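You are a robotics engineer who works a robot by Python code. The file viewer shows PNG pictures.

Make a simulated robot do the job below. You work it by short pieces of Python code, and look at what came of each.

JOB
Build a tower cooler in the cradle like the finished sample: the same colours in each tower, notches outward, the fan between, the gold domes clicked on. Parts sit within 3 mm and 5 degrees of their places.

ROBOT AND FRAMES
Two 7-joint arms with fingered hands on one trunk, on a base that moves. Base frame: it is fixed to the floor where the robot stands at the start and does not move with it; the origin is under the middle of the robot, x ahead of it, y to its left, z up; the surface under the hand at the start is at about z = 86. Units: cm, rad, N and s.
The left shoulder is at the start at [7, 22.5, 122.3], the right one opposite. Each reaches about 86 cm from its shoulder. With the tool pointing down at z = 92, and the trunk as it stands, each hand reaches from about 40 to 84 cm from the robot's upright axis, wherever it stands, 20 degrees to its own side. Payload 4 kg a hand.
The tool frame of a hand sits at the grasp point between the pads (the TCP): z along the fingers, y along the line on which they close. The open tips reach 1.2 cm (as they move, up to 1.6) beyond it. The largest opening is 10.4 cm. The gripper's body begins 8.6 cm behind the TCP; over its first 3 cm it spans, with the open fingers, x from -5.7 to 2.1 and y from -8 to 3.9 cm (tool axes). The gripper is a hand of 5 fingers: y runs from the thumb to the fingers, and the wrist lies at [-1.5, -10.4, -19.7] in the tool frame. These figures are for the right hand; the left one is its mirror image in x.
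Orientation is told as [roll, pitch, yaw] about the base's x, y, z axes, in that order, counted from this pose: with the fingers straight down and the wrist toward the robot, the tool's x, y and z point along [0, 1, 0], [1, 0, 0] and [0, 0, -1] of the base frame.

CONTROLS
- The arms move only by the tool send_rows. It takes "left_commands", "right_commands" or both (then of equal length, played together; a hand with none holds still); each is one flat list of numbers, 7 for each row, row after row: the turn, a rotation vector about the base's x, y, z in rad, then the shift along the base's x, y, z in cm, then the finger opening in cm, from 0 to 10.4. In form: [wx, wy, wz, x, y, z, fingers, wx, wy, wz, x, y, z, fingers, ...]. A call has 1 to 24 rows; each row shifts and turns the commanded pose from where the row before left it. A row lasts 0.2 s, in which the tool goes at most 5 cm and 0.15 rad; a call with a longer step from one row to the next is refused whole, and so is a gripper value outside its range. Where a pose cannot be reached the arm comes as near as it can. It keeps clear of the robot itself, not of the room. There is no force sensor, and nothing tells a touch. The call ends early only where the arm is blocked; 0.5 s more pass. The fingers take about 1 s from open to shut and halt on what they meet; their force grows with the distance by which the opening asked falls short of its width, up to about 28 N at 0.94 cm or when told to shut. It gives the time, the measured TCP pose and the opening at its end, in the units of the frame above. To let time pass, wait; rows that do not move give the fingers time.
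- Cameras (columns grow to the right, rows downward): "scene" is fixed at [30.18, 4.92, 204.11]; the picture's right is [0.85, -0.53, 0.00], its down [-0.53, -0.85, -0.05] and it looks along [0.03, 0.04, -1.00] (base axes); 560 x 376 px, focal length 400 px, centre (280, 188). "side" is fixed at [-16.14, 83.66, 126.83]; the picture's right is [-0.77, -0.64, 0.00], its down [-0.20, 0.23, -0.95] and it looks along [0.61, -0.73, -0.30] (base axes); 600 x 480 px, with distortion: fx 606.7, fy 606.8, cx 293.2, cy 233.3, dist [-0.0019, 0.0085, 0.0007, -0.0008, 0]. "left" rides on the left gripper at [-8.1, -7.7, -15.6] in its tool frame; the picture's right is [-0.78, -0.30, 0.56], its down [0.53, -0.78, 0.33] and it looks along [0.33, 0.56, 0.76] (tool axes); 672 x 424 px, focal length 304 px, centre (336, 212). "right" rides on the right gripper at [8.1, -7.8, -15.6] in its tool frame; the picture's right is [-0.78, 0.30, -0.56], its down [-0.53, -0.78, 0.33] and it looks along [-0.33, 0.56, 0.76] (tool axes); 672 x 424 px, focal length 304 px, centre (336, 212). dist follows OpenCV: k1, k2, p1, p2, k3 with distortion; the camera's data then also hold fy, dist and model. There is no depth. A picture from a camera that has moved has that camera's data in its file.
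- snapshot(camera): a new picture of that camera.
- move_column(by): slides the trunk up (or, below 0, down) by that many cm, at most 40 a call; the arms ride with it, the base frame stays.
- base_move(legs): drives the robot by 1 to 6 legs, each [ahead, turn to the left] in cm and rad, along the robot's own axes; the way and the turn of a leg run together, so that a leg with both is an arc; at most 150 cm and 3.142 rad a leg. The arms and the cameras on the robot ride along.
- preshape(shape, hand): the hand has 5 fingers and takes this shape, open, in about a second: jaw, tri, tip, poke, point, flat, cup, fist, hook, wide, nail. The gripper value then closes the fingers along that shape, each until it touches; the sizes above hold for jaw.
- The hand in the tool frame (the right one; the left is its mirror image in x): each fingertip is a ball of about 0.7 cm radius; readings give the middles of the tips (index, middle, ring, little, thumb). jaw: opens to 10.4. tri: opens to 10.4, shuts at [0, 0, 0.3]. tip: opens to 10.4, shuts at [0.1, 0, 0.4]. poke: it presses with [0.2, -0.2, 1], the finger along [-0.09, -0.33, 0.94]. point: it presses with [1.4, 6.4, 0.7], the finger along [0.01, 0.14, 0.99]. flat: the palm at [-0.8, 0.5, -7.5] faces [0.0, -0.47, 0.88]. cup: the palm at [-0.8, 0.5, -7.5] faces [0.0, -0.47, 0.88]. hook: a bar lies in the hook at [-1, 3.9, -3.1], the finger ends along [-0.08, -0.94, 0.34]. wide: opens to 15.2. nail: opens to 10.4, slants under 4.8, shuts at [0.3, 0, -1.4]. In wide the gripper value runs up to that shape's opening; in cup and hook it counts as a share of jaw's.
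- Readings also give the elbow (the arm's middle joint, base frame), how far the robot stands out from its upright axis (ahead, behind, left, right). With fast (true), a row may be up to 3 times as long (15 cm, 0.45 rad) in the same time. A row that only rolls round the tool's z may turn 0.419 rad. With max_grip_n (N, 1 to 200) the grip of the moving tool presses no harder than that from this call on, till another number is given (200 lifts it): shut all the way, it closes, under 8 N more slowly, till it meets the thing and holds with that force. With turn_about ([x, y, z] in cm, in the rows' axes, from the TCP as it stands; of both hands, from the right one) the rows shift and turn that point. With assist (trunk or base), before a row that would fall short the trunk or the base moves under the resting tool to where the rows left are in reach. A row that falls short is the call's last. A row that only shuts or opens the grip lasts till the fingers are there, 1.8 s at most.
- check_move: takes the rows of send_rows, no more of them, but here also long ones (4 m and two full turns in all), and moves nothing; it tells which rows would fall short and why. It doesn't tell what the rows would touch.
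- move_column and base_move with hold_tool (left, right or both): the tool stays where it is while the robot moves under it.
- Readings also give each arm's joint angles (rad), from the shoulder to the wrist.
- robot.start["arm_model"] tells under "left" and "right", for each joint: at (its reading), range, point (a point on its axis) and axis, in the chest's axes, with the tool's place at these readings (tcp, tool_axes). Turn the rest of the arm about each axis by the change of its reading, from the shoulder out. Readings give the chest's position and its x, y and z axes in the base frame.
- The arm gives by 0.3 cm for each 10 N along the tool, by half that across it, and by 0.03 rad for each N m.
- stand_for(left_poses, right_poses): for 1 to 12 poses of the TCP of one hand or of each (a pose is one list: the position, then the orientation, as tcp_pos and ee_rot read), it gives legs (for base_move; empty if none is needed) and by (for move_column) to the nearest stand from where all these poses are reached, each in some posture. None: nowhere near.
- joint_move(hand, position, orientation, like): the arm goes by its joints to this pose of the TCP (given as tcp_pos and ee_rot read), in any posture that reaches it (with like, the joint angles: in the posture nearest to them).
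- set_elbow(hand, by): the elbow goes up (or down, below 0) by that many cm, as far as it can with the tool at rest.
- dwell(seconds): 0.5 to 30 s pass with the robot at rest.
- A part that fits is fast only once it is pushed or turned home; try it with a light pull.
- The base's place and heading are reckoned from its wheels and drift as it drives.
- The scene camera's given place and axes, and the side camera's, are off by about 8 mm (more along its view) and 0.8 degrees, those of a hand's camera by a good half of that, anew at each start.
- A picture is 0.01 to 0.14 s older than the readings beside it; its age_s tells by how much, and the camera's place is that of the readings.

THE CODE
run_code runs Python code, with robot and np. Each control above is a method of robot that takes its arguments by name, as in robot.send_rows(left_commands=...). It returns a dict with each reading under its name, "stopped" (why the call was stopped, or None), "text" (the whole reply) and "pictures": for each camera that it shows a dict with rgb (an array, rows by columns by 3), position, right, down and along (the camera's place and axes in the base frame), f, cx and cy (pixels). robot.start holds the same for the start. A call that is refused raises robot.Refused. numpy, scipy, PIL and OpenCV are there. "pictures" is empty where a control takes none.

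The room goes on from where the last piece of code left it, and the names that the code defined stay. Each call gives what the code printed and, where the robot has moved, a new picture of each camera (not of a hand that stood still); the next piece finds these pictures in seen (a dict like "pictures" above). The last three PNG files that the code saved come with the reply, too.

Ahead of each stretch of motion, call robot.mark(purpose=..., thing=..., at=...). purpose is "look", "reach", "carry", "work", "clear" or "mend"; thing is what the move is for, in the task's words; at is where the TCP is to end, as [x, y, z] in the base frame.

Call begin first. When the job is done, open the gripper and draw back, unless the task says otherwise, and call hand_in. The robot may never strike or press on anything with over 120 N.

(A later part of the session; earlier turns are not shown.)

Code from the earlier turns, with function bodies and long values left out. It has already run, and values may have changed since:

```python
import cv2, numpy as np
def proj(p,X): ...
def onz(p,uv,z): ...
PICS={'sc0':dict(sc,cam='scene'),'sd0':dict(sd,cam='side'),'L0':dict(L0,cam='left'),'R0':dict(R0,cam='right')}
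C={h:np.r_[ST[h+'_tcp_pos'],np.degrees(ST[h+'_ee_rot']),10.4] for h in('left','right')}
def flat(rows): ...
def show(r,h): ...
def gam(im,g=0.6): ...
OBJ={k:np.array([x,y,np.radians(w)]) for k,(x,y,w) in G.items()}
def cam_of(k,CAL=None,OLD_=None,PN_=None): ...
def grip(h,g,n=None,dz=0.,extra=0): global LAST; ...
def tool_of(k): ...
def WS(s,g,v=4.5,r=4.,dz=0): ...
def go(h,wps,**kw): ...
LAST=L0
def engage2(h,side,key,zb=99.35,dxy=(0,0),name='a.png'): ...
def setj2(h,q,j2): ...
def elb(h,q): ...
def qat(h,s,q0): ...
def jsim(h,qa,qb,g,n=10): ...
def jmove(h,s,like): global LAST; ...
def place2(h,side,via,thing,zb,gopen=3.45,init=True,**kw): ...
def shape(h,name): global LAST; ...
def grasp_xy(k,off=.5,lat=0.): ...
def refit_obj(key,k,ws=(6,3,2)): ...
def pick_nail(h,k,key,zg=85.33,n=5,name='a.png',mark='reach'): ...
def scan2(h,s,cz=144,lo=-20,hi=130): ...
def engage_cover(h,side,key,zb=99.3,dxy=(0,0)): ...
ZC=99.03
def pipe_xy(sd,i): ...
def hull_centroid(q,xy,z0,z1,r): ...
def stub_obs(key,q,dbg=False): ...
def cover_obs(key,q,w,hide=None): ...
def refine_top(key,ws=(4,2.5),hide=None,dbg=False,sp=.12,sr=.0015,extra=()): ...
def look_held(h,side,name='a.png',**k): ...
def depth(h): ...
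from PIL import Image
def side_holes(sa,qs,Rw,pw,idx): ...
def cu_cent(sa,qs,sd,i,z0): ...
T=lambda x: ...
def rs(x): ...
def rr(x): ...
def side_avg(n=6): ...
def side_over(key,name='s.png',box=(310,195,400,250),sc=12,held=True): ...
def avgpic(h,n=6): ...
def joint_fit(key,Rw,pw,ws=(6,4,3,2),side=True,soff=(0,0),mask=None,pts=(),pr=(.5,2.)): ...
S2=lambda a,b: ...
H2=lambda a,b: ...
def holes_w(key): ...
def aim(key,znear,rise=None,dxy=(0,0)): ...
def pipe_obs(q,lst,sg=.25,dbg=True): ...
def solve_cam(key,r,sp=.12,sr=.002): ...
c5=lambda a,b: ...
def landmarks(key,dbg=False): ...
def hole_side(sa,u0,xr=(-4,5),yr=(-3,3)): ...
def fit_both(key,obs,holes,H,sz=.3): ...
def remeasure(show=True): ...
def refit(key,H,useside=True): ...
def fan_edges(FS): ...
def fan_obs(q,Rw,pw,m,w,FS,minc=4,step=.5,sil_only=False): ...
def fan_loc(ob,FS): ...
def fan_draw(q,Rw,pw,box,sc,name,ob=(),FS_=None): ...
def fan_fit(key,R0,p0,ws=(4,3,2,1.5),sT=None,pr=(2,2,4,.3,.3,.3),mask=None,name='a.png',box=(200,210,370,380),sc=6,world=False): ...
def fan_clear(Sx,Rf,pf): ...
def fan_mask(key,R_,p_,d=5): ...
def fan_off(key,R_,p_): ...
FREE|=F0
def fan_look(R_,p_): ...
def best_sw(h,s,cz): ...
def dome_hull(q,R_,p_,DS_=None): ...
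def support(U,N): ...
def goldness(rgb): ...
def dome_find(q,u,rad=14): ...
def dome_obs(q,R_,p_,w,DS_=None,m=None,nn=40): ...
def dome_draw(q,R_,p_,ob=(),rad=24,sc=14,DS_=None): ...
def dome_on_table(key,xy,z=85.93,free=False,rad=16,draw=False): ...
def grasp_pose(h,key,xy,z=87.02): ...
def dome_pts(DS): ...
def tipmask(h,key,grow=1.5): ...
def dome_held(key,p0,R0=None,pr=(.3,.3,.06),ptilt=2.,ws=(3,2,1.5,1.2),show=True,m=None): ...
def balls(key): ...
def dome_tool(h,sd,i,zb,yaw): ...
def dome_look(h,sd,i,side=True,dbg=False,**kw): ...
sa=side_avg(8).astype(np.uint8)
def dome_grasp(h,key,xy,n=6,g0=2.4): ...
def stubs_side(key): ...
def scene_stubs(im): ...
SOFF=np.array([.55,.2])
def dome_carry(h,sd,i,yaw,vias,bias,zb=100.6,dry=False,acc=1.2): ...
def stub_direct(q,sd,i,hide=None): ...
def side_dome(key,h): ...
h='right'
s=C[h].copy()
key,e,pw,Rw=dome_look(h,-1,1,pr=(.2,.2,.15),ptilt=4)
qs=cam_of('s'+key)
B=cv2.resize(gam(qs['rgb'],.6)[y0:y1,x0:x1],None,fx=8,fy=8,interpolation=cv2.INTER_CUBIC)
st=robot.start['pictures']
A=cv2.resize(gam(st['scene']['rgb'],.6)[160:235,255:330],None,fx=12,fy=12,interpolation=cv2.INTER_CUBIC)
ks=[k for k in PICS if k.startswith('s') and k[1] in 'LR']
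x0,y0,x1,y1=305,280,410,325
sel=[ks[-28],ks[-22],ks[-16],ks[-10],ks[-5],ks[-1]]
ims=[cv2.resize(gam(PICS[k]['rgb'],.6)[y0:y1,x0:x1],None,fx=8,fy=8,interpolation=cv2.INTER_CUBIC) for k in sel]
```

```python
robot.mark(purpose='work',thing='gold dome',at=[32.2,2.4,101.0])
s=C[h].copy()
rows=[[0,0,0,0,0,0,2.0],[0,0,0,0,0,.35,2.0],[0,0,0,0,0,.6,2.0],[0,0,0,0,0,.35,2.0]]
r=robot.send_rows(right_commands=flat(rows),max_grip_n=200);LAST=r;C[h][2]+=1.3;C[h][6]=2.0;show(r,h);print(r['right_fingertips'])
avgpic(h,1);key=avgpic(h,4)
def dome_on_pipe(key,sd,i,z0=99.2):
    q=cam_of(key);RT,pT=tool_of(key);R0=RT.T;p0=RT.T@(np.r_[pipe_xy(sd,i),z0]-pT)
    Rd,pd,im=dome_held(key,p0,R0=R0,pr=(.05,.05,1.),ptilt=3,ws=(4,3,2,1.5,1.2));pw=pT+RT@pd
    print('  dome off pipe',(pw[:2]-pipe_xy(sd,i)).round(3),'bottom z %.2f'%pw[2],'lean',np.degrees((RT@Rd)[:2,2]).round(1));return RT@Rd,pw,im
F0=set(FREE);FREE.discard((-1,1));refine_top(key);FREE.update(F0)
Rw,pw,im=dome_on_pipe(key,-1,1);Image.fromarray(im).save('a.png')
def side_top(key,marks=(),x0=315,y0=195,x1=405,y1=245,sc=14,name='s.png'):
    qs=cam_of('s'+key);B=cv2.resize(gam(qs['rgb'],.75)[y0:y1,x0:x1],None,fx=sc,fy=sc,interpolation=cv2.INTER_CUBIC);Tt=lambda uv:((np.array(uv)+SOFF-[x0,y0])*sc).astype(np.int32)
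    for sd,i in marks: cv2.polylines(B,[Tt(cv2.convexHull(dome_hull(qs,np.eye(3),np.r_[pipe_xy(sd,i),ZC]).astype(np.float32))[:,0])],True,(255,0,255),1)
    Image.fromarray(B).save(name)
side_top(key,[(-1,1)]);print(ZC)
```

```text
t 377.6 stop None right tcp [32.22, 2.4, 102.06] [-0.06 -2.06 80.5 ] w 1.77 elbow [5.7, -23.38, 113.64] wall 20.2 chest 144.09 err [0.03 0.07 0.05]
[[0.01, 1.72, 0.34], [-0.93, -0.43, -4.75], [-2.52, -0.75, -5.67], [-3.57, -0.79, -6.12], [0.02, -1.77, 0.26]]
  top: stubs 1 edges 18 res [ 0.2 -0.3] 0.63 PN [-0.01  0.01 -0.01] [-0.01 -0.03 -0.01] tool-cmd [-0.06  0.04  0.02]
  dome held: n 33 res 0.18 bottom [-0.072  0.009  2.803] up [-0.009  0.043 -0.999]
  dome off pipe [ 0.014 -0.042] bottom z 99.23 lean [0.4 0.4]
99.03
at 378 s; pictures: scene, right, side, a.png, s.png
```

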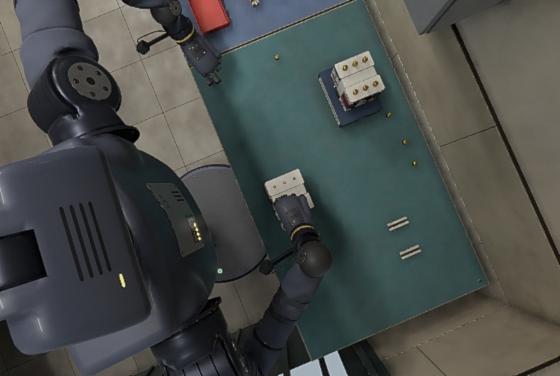

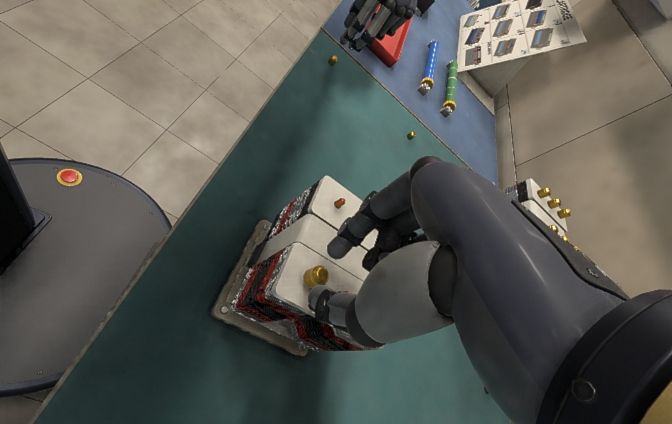

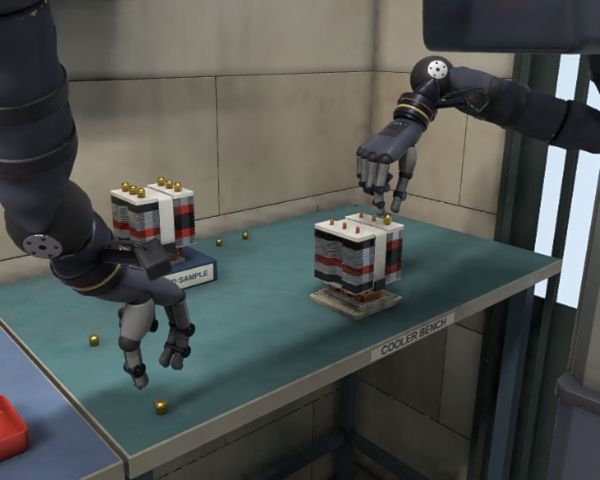

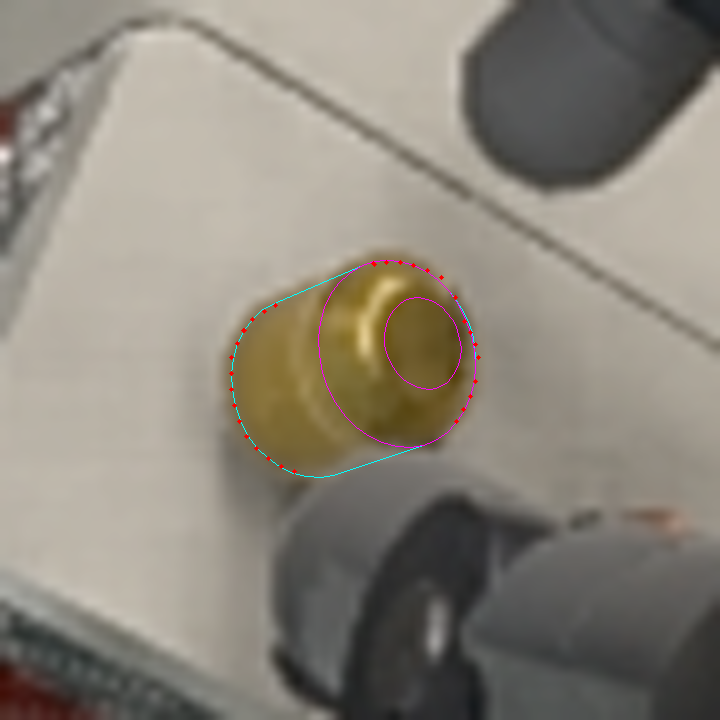

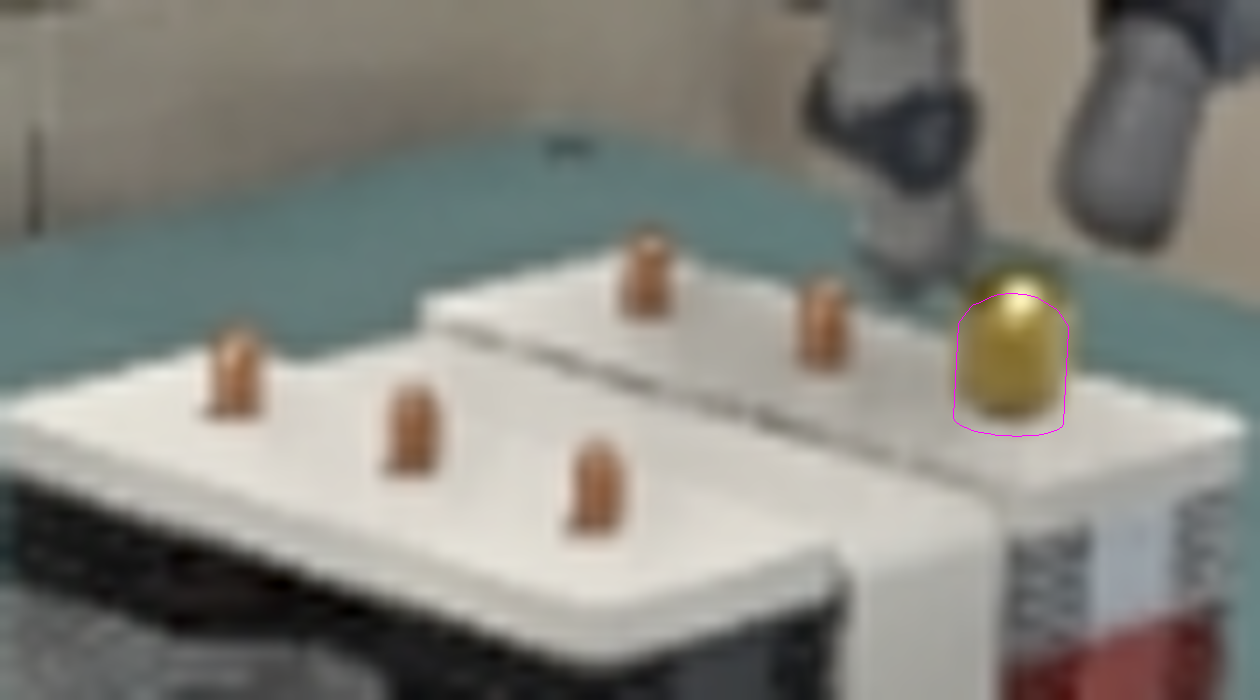

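```python
rows=[[0,0,0,.13,.02,0,0.],[0,0,0,0,0,0,0.],[0,0,0,0,0,-.3,0],[0,0,0,0,0,-.3,0],[0,0,0,0,0,-.25,0]]
r=robot.send_rows(right_commands=flat(rows));LAST=r;C[h][:3]+=np.sum(rows,0)[3:6];C[h][6]=0;show(r,h);print(r['right_fingertips'])
def press_look(h,sd,i,z0=99.15):
    avgpic(h,1);key=avgpic(h,4);F0=set(FREE);FREE.discard((sd,i));refine_top(key);FREE.update(F0)
    side_top(key,[(sd,i)]);print('  tool',tool_of(key)[1].round(2))
    try: Rw,pw,im=dome_on_pipe(key,sd,i,z0);Image.fromarray(im).save('a.png')
    except Exception as ex: print('fit failed',ex);q=cam_of(key);Image.fromarray(dome_draw(q,np.eye(3),np.r_[pipe_xy(sd,i),ZC],rad=36,sc=10)).save('a.png')
    return key
key=press_look(h,-1,1)
```

```text
t 379.1 stop None right tcp [32.32, 2.55, 101.62] [-0.23 -2.29 80.56] w 0.02 elbow [5.32, -22.93, 113.84] wall 20.5 chest 144.09 err [-0.    0.2   0.46]
[[0.26, 0.34, 0.48], [-0.91, -0.45, -5.18], [-2.5, -0.72, -6.0], [-3.53, -0.64, -6.62], [-0.05, -0.49, 0.26]]
  top: stubs 1 edges 11 res [ 0.1 -0.2] 0.51 PN [-0.   -0.01  0.01] [0.01 0.1  0.04] tool-cmd [-0.05  0.23  0.37]
  tool [ 32.27   2.59 101.52]
  dome held: n 19 res 0.15 bottom [ 0.053 -0.141  2.307] up [-0.004  0.019 -1.   ]
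  dome off pipe [-0.003  0.031] bottom z 99.21 lean [-0.2 -1. ]
at 379 s; pictures: scene, right, side, s.png, a.png
```

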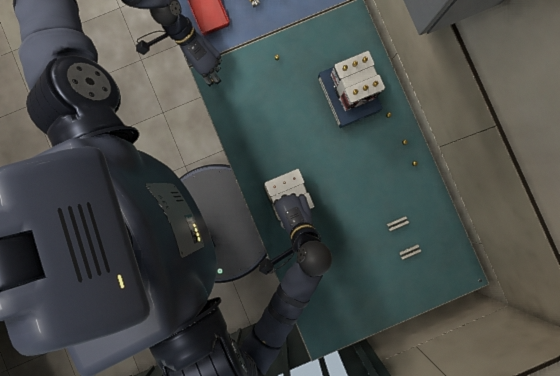

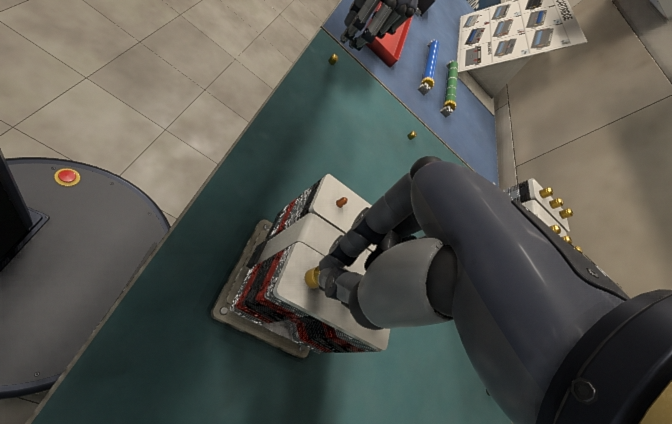

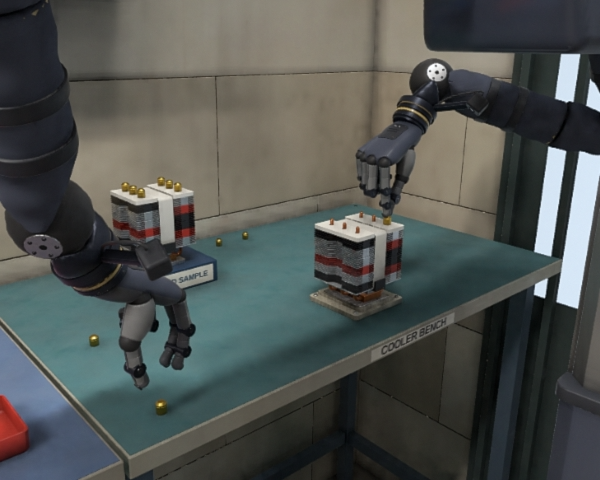

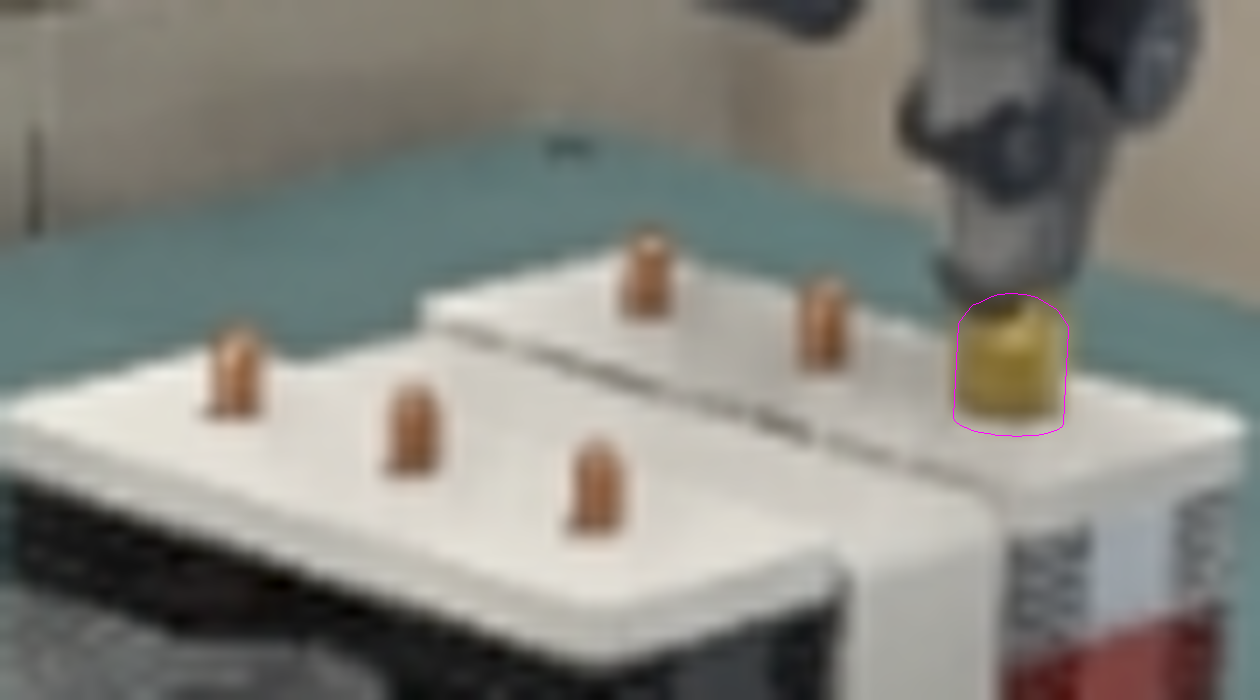

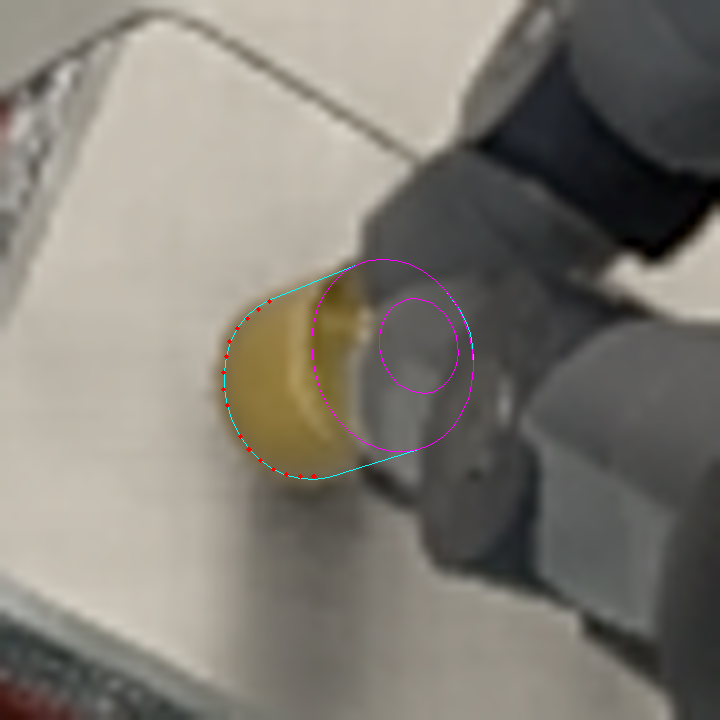

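```python
rows=[[0,0,0,-.02,-.1,-.22,0],[0,0,0,-.02,-.1,-.2,0]]
r=robot.send_rows(right_commands=flat(rows));LAST=r;C[h][:3]+=np.sum(rows,0)[3:6];show(r,h);print(r['right_fingertips'])
key=press_look(h,-1,1)
```

```text
t 380.0 stop None right tcp [32.33, 2.52, 101.57] [-0.4  -2.46 80.44] w 0.02 elbow [5.12, -23.1, 113.87] wall 20.3 chest 144.09 err [0.05 0.37 0.83]
[[0.22, 0.4, 0.33], [-0.83, -0.44, -5.31], [-2.5, -0.72, -6.0], [-3.53, -0.64, -6.62], [-0.05, -0.49, 0.26]]
  top: stubs 1 edges 11 res [ 0.1 -0.2] 0.59 PN [-0.02  0.01  0.01] [-0.03  0.03 -0.04] tool-cmd [-0.02  0.38  0.75]
  tool [ 32.26   2.54 101.48]
  dome held: n 19 res 0.18 bottom [ 0.057 -0.107  2.311] up [-0.006  0.027 -1.   ]
  dome off pipe [0.    0.029] bottom z 99.17 lean [-0.3 -0.9]
at 380 s; pictures: scene, side, s.png, a.png
```

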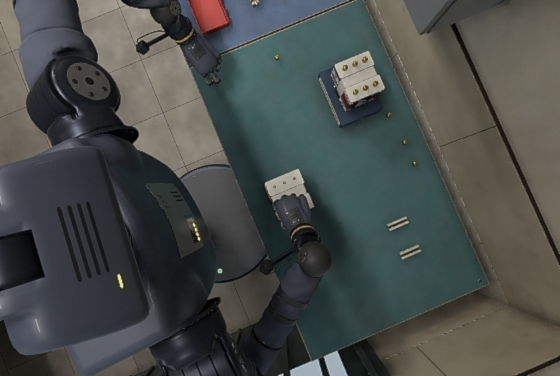

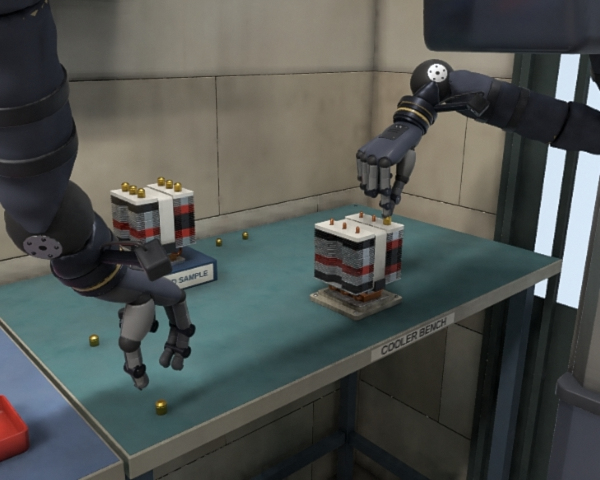

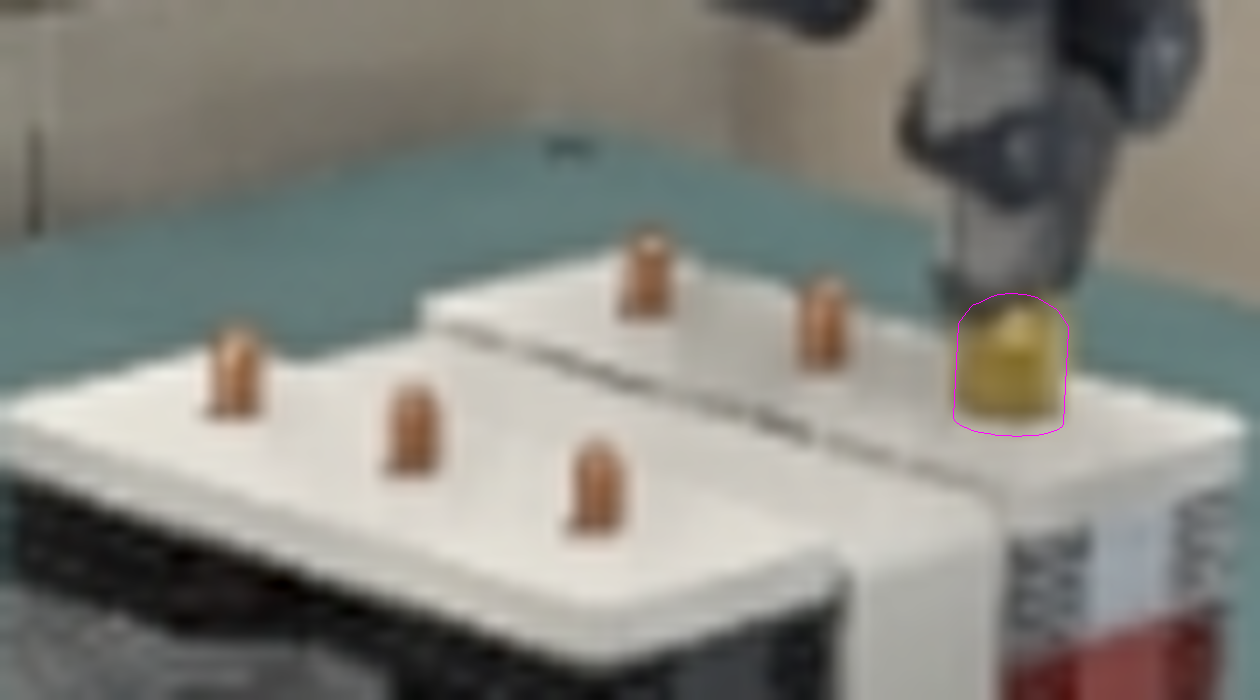

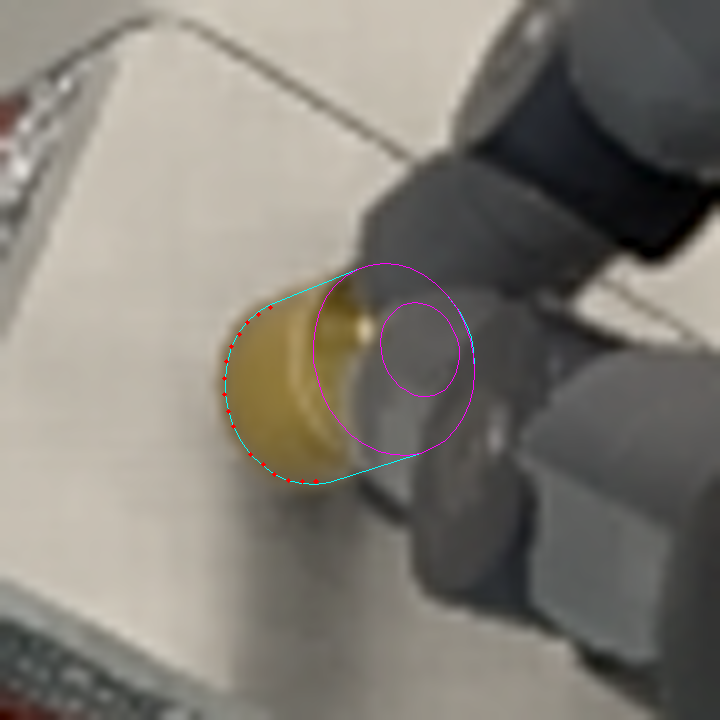

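```python
ps=np.array([66.9,21.8,103.]);L_=[]
for k in PICS:
    try:
        if PICS[k]['cam'] not in('left','right'): continue
        q=cam_of(k);u=proj(q,ps)[0];d=np.linalg.norm(np.array(q['position'])-ps) if 'position' in q else None
        L_.append((k,u.round(0),d))
    except Exception as ex: pass
print(cam_of(key).keys())
L2=[]
for k,u,d in L_:
    q=cam_of(k);ua=proj(q,ps+[0,0,1])[0];ub=proj(q,ps)[0];sc=np.linalg.norm(ua-ub)
    if 0<u[0]<672 and 0<u[1]<424: L2.append((round(sc,1),k,u,d))
L2.sort(key=lambda t:-t[0]);print(L2[:15])
```

```text
dict_keys(['position', 'right', 'down', 'along', 'f', 'cx', 'cy', 'age_s', 'rgb', 'cam', 'cmd', 'tcp', 'rot', 'side'])
[(np.float64(27.8), 'R14', array([668.,  65.]), np.float64(27.68733582457332)), (np.float64(15.9), 'L102', array([  3., 124.]), np.float64(44.493309109754776)), (np.float64(15.7), 'L99', array([ 11., 101.]), np.float64(44.96456420409489)), (np.float64(15.6), 'R66', array([652., 147.]), np.float64(41.94297378043992)), (np.float64(15.3), 'L6', array([134., 148.]), np.float64(29.30113204749409)), (np.float64(15.2), 'L97', array([ 16., 111.]), np.float64(45.16188118959177)), (np.float64(14.5), 'R2', array([519., 140.]), np.float64(29.478726595129984)), (np.float64(13.4), 'R139', array([633.,  47.]), np.float64(51.998202580762836)), (np.float64(13.4), 'R140', array([633.,  47.]), np.float64(51.998202580762836)), (np.float64(12.5), 'R138', array([612.,  57.]), np.float64(51.9709150252317)), (np.float64(11.8), 'L118', array([ 34., 139.]), np.float64(52.90119393565278)), (np.float64(11.5), 'L2', array([100., 241.]), np.float64(40.63059013208722)), (np.float64(9.4), 'R15', array([573., 223.]), np.float64(50.1727898021802)), (np.float64(9.4), 'R42', array([573., 218.]), np.float64(50.11715448348024)), (np.float64(9.4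), 'R121', array([567.,  59.]), np.float64(59.72894630348349))]
at 380 s; pictures: none, as the robot has not moved
```

```python
ims=[]
for k in ['R2','L6','R14','R66']:
    q=cam_of(k);u=proj(q,ps+[0,0,.5])[0];im=np.pad(gam(q['rgb'],.8),((80,80),(80,80),(0,0)));x,y=int(u[0])+80,int(u[1])+80
    ims.append(cv2.resize(im[y-65:y+65,x-75:x+75],None,fx=6,fy=6,interpolation=cv2.INTER_CUBIC))
Image.fromarray(np.vstack([np.hstack(ims[:2]),np.hstack(ims[2:])])).save('a.png')
sa=side_avg(12).round().astype(np.uint8)
Image.fromarray(np.vstack([cv2.resize(gam(sa,.75)[170:215,105:200],None,fx=14,fy=14,interpolation=cv2.INTER_CUBIC),cv2.resize(gam(sa,.75)[200:245,312:407],None,fx=14,fy=14,interpolation=cv2.INTER_CUBIC)])).save('s.png')
```

```text
Traceback (most recent call last):
  File "code234", line 5, in <module>
    Image.fromarray(np.vstack([np.hstack(ims[:2]),np.hstack(ims[2:])])).save('a.png')
                    ~~~~~~~~~^^^^^^^^^^^^^^^^^^^^^^^^^^^^^^^^^^^^^^^^^
ValueError: all the input array dimensions except for the concatenation axis must match exactly, but along dimension 1, the array at index 0 has size 1800 and the array at index 1 has size 1788
at 380 s; pictures: none, as the robot has not moved
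```

```python
ims=[]
for k in ['R2','L6','R14','R66']:
    q=cam_of(k);u=proj(q,ps+[0,0,.5])[0];im=np.pad(gam(q['rgb'],.8),((120,120),(120,120),(0,0)));x,y=int(u[0])+120,int(u[1])+120
    ims.append(cv2.resize(im[y-65:y+65,x-75:x+75],None,fx=6,fy=6,interpolation=cv2.INTER_CUBIC))
Image.fromarray(np.vstack([np.hstack(ims[:2]),np.hstack(ims[2:])])).save('a.png')
sa=side_avg(12).round().astype(np.uint8)
Image.fromarray(np.vstack([cv2.resize(gam(sa,.75)[170:215,105:200],None,fx=14,fy=14,interpolation=cv2.INTER_CUBIC),cv2.resize(gam(sa,.75)[200:245,312:407],None,fx=14,fy=14,interpolation=cv2.INTER_CUBIC)])).save('s.png')
```

```text
at 380 s; pictures: a.png, s.png
```

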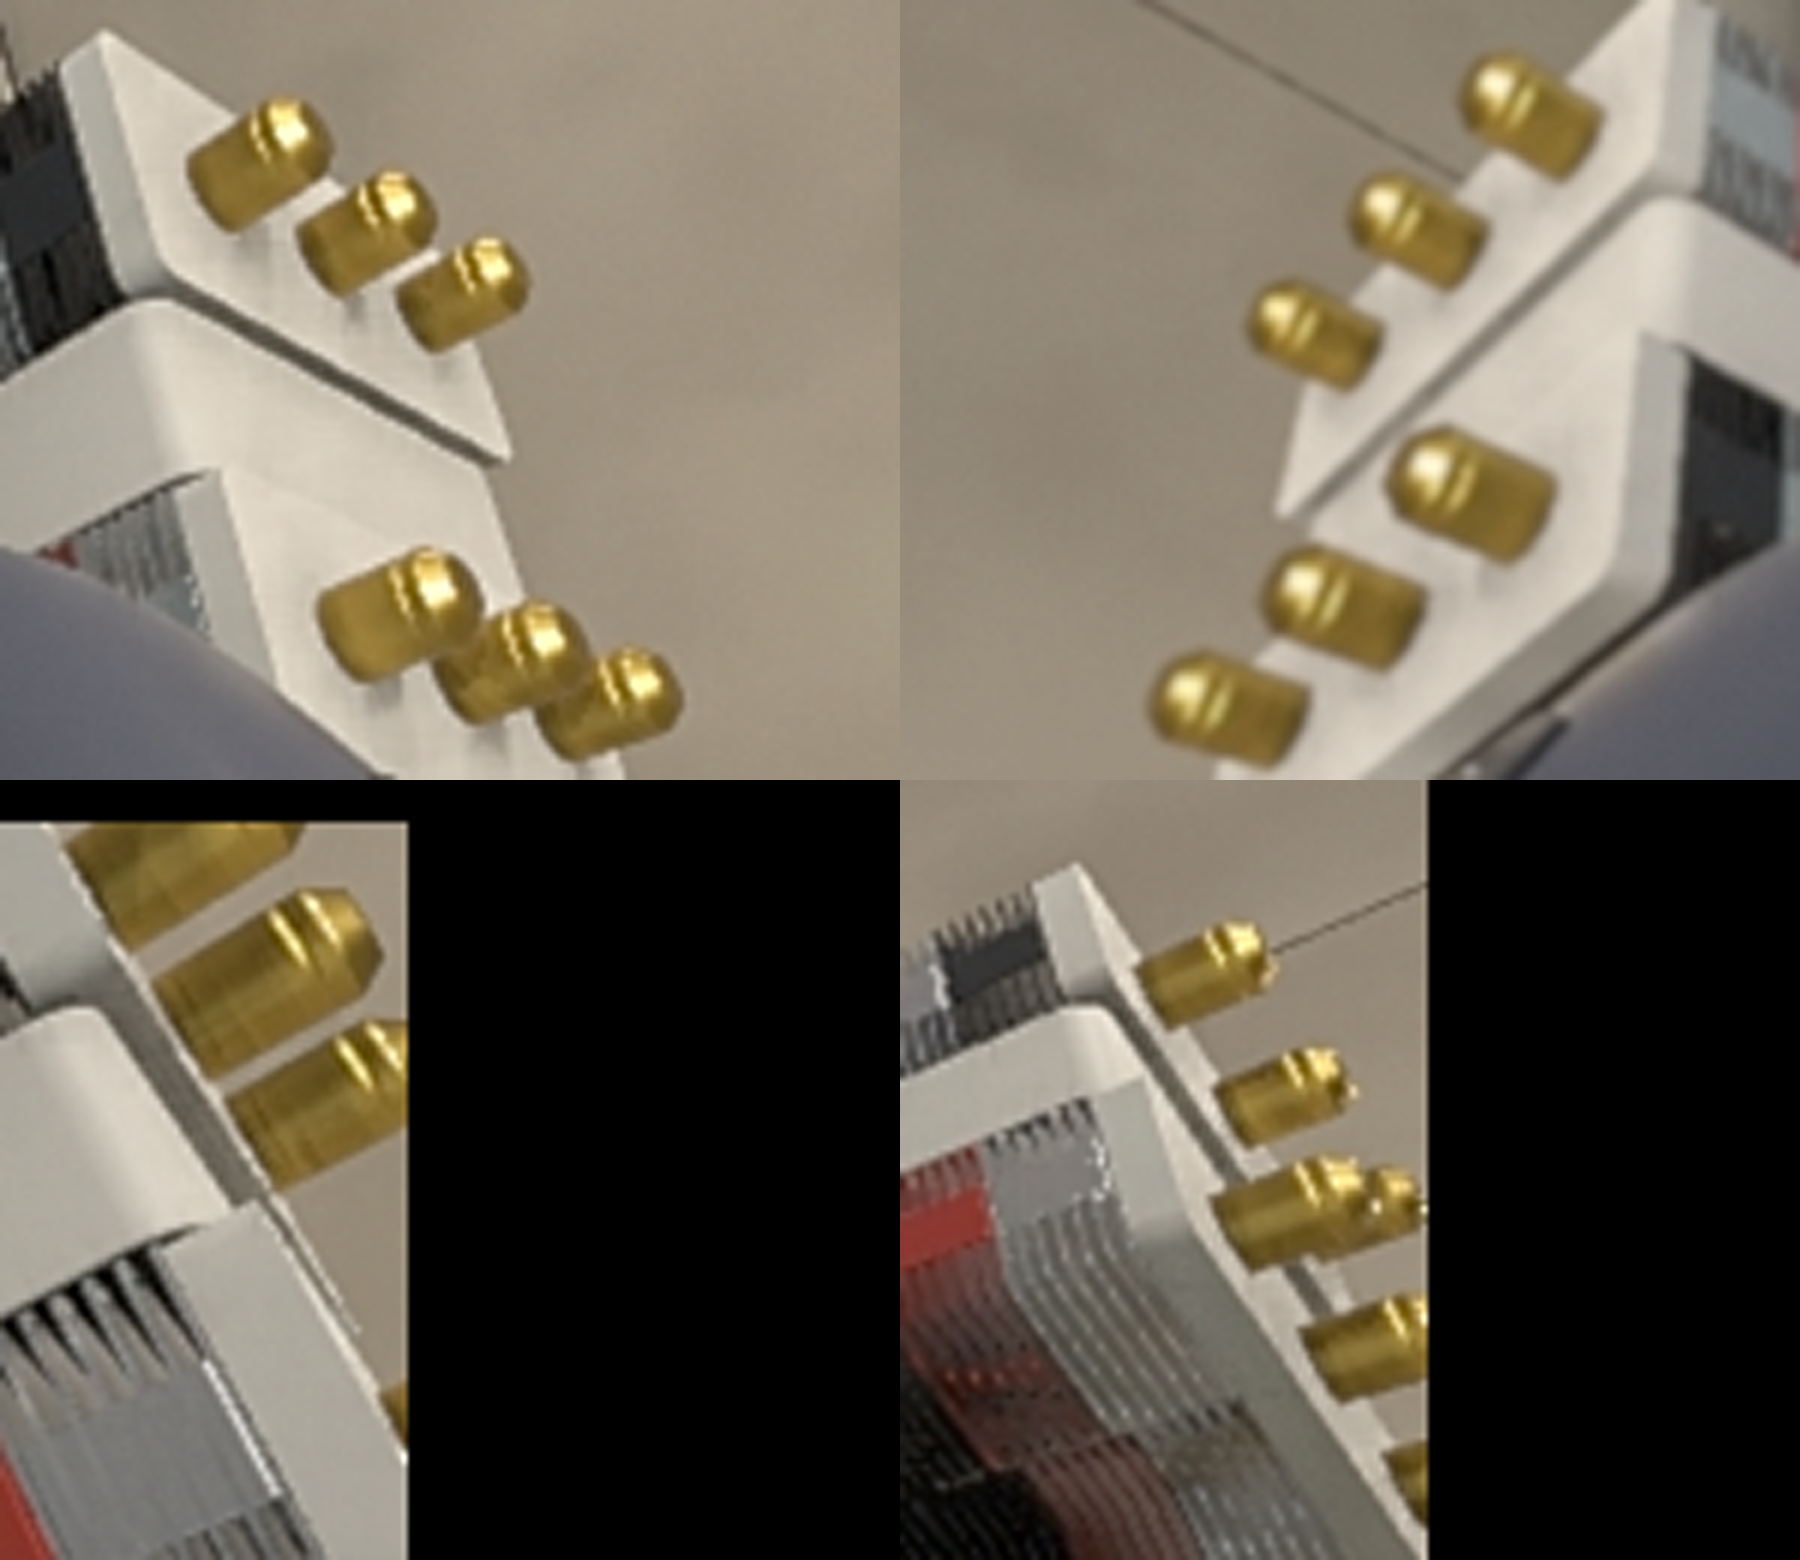

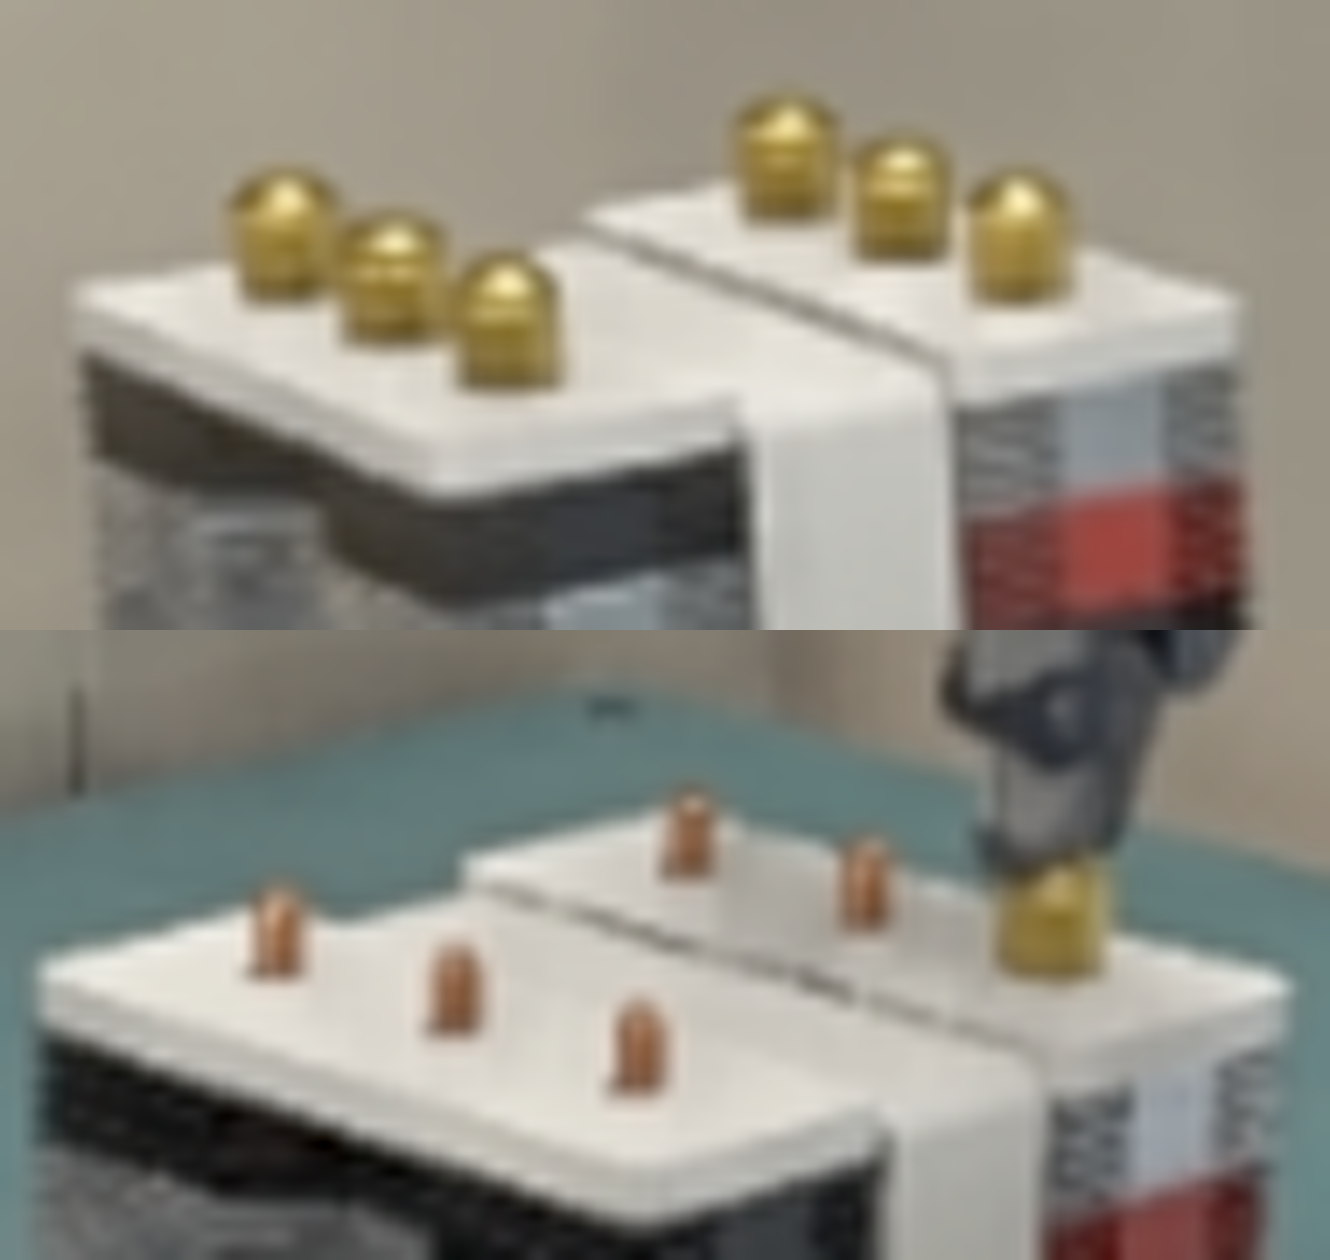

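```python
robot.mark(purpose='work',thing='gold dome',at=[32.27,2.35,101.3])
print(C[h])
s=C[h].copy();s[:2]=32.27,2.33
s1=s.copy();s1[2]=101.85;s2=s.copy();s2[2]=100.62
d1=s1[:3]-C[h][:3]
rows=[[0,0,0,*(d1*.5),0],[0,0,0,*(d1*.5),0],[0,0,0,0,0,0,2.0],[0,0,0,0,0,-.35,2.0],[0,0,0,0,0,-.55,2.0],[0,0,0,0,0,-.33,2.0]]
r=robot.send_rows(right_commands=flat(rows));LAST=r;C[h][:3]+=np.sum(rows,0)[3:6];C[h][6]=2.;show(r,h)
grip(h,.5,n=2)
key=press_look(h,-1,1)
```

```text
[ 32.281   2.155 100.736   0.     -2.     80.8     0.   ]
 t 382.2 stop None right tcp [32.22, 2.23, 100.67] [ 0.06 -2.01 80.5 ] w 2.18 elbow [5.1, -23.08, 113.78] wall 20.4 chest 143.96 err [-0.05 -0.1   0.05]
 t 383.3 stop None right tcp [32.24, 2.24, 100.67] [-0.06 -2.01 80.5 ] w 1.28 elbow [5.1, -23.08, 113.78] wall 20.4 chest 143.96 err [-0.03 -0.09  0.05]
  tips [[0.1, 1.31, 0.33], [-0.91, -0.3, -4.87], [-2.5, -0.67, -5.63], [-3.62, -0.8, -6.23], [0.01, -1.24, 0.37]]
  top: stubs 1 edges 14 res [ 0.2 -0.4] 0.40 PN [ 0.   -0.01 -0.01] [-0.   -0.03  0.11] tool-cmd [-0.16  0.05  0.08]
  tool [ 32.11   2.38 100.7 ]
  dome held: n 29 res 0.16 bottom [-0.085  0.063  1.581] up [-0.01   0.043 -0.999]
  dome off pipe [ 0.003 -0.027] bottom z 99.12 lean [0.5 0.4]
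at 383 s; pictures: scene, right, side, s.png, a.png
```

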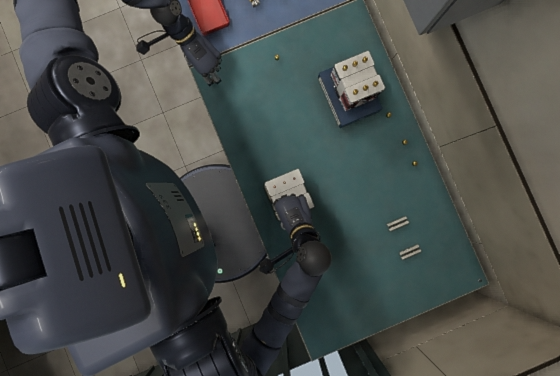

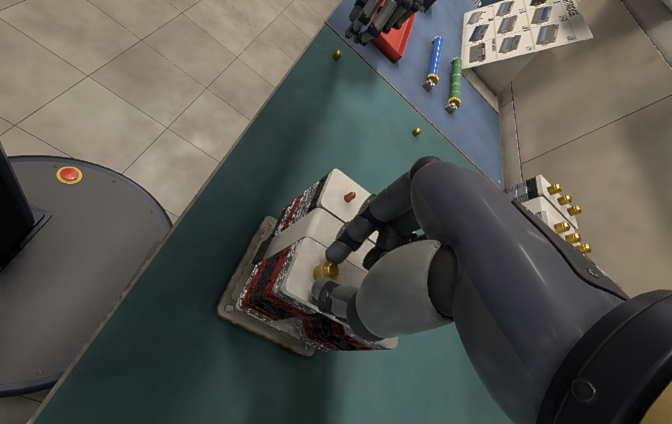

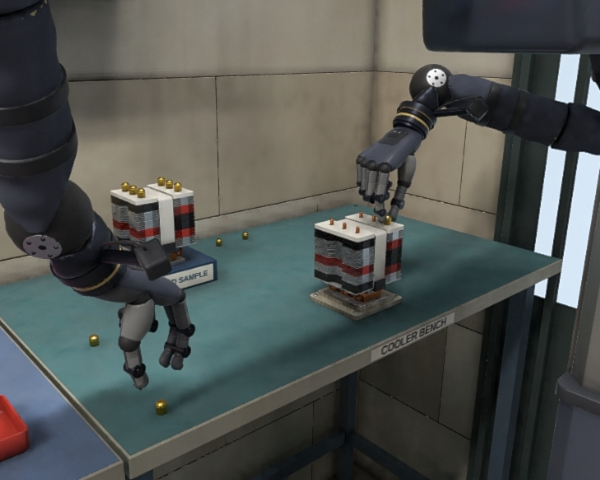

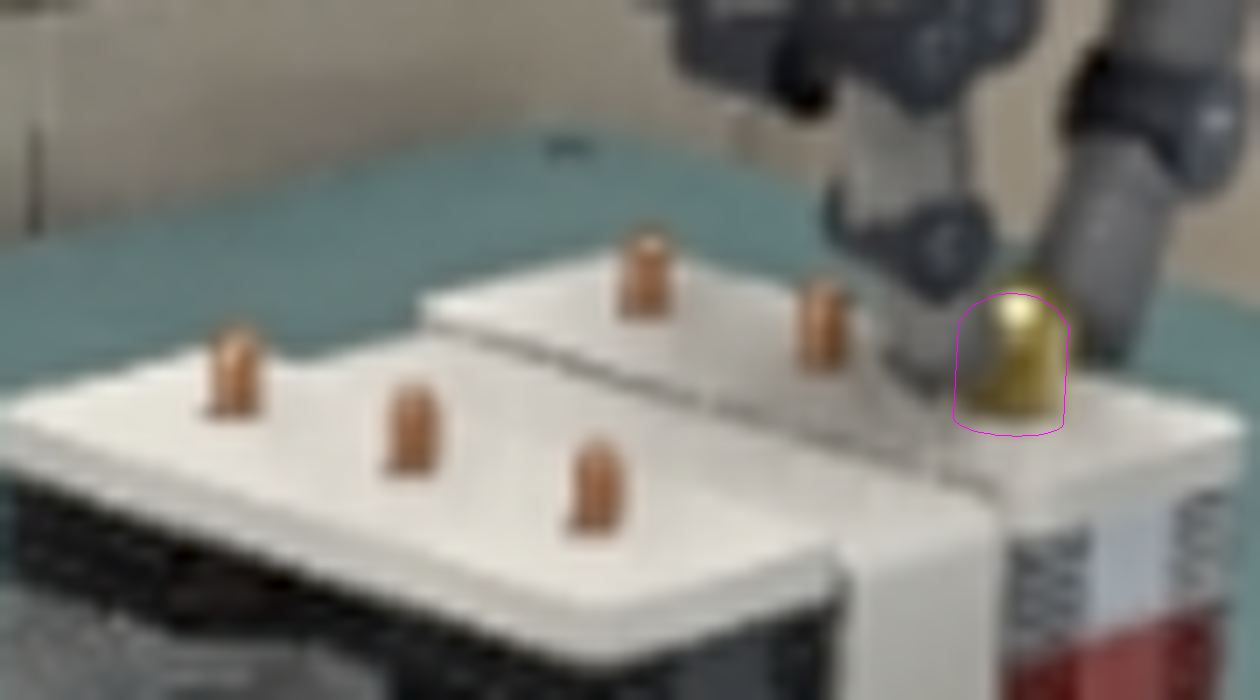

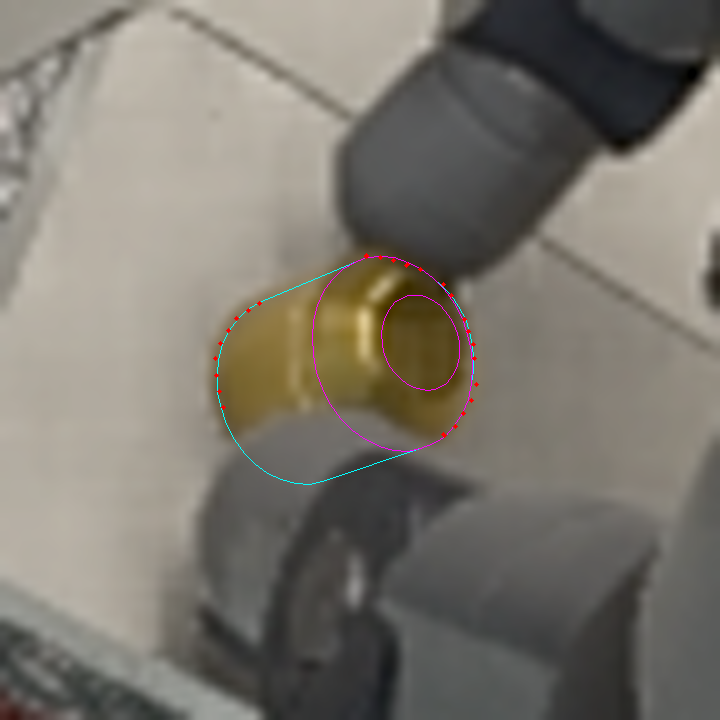

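```python
rows=[[0,0,0,0,0,0,.5],[0,0,0,0,0,.2,.5],[0,0,0,0,0,.25,.5]]
r=robot.send_rows(right_commands=flat(rows));LAST=r;C[h][:3]+=np.sum(rows,0)[3:6];show(r,h);print(r['right_fingertips'])
key=press_look(h,-1,1,z0=99.3)
```

```text
t 384.3 stop None right tcp [32.2, 2.24, 101.07] [-0.06 -2.01 80.5 ] w 1.05 elbow [4.94, -23.27, 113.85] wall 20.2 chest 143.96 err [-0.07 -0.09  0.  ]
[[0.1, 1.31, 0.33], [-0.82, -0.23, -5.05], [-2.53, -0.59, -5.9], [-3.71, -0.87, -6.48], [0.01, -1.24, 0.37]]
  top: stubs 1 edges 14 res [ 0.2 -0.4] 0.47 PN [-0.01 -0.   -0.01] [-0.   -0.1   0.06] tool-cmd [-0.1   0.1  -0.14]
  tool [ 32.17   2.43 100.93]
  dome held: n 26 res 0.15 bottom [-0.044  0.026  1.796] up [-0.021  0.015 -1.   ]
  dome off pipe [0.011 0.002] bottom z 99.14 lean [ 0.8 -1.3]
at 384 s; pictures: scene, right, side, s.png, a.png
```

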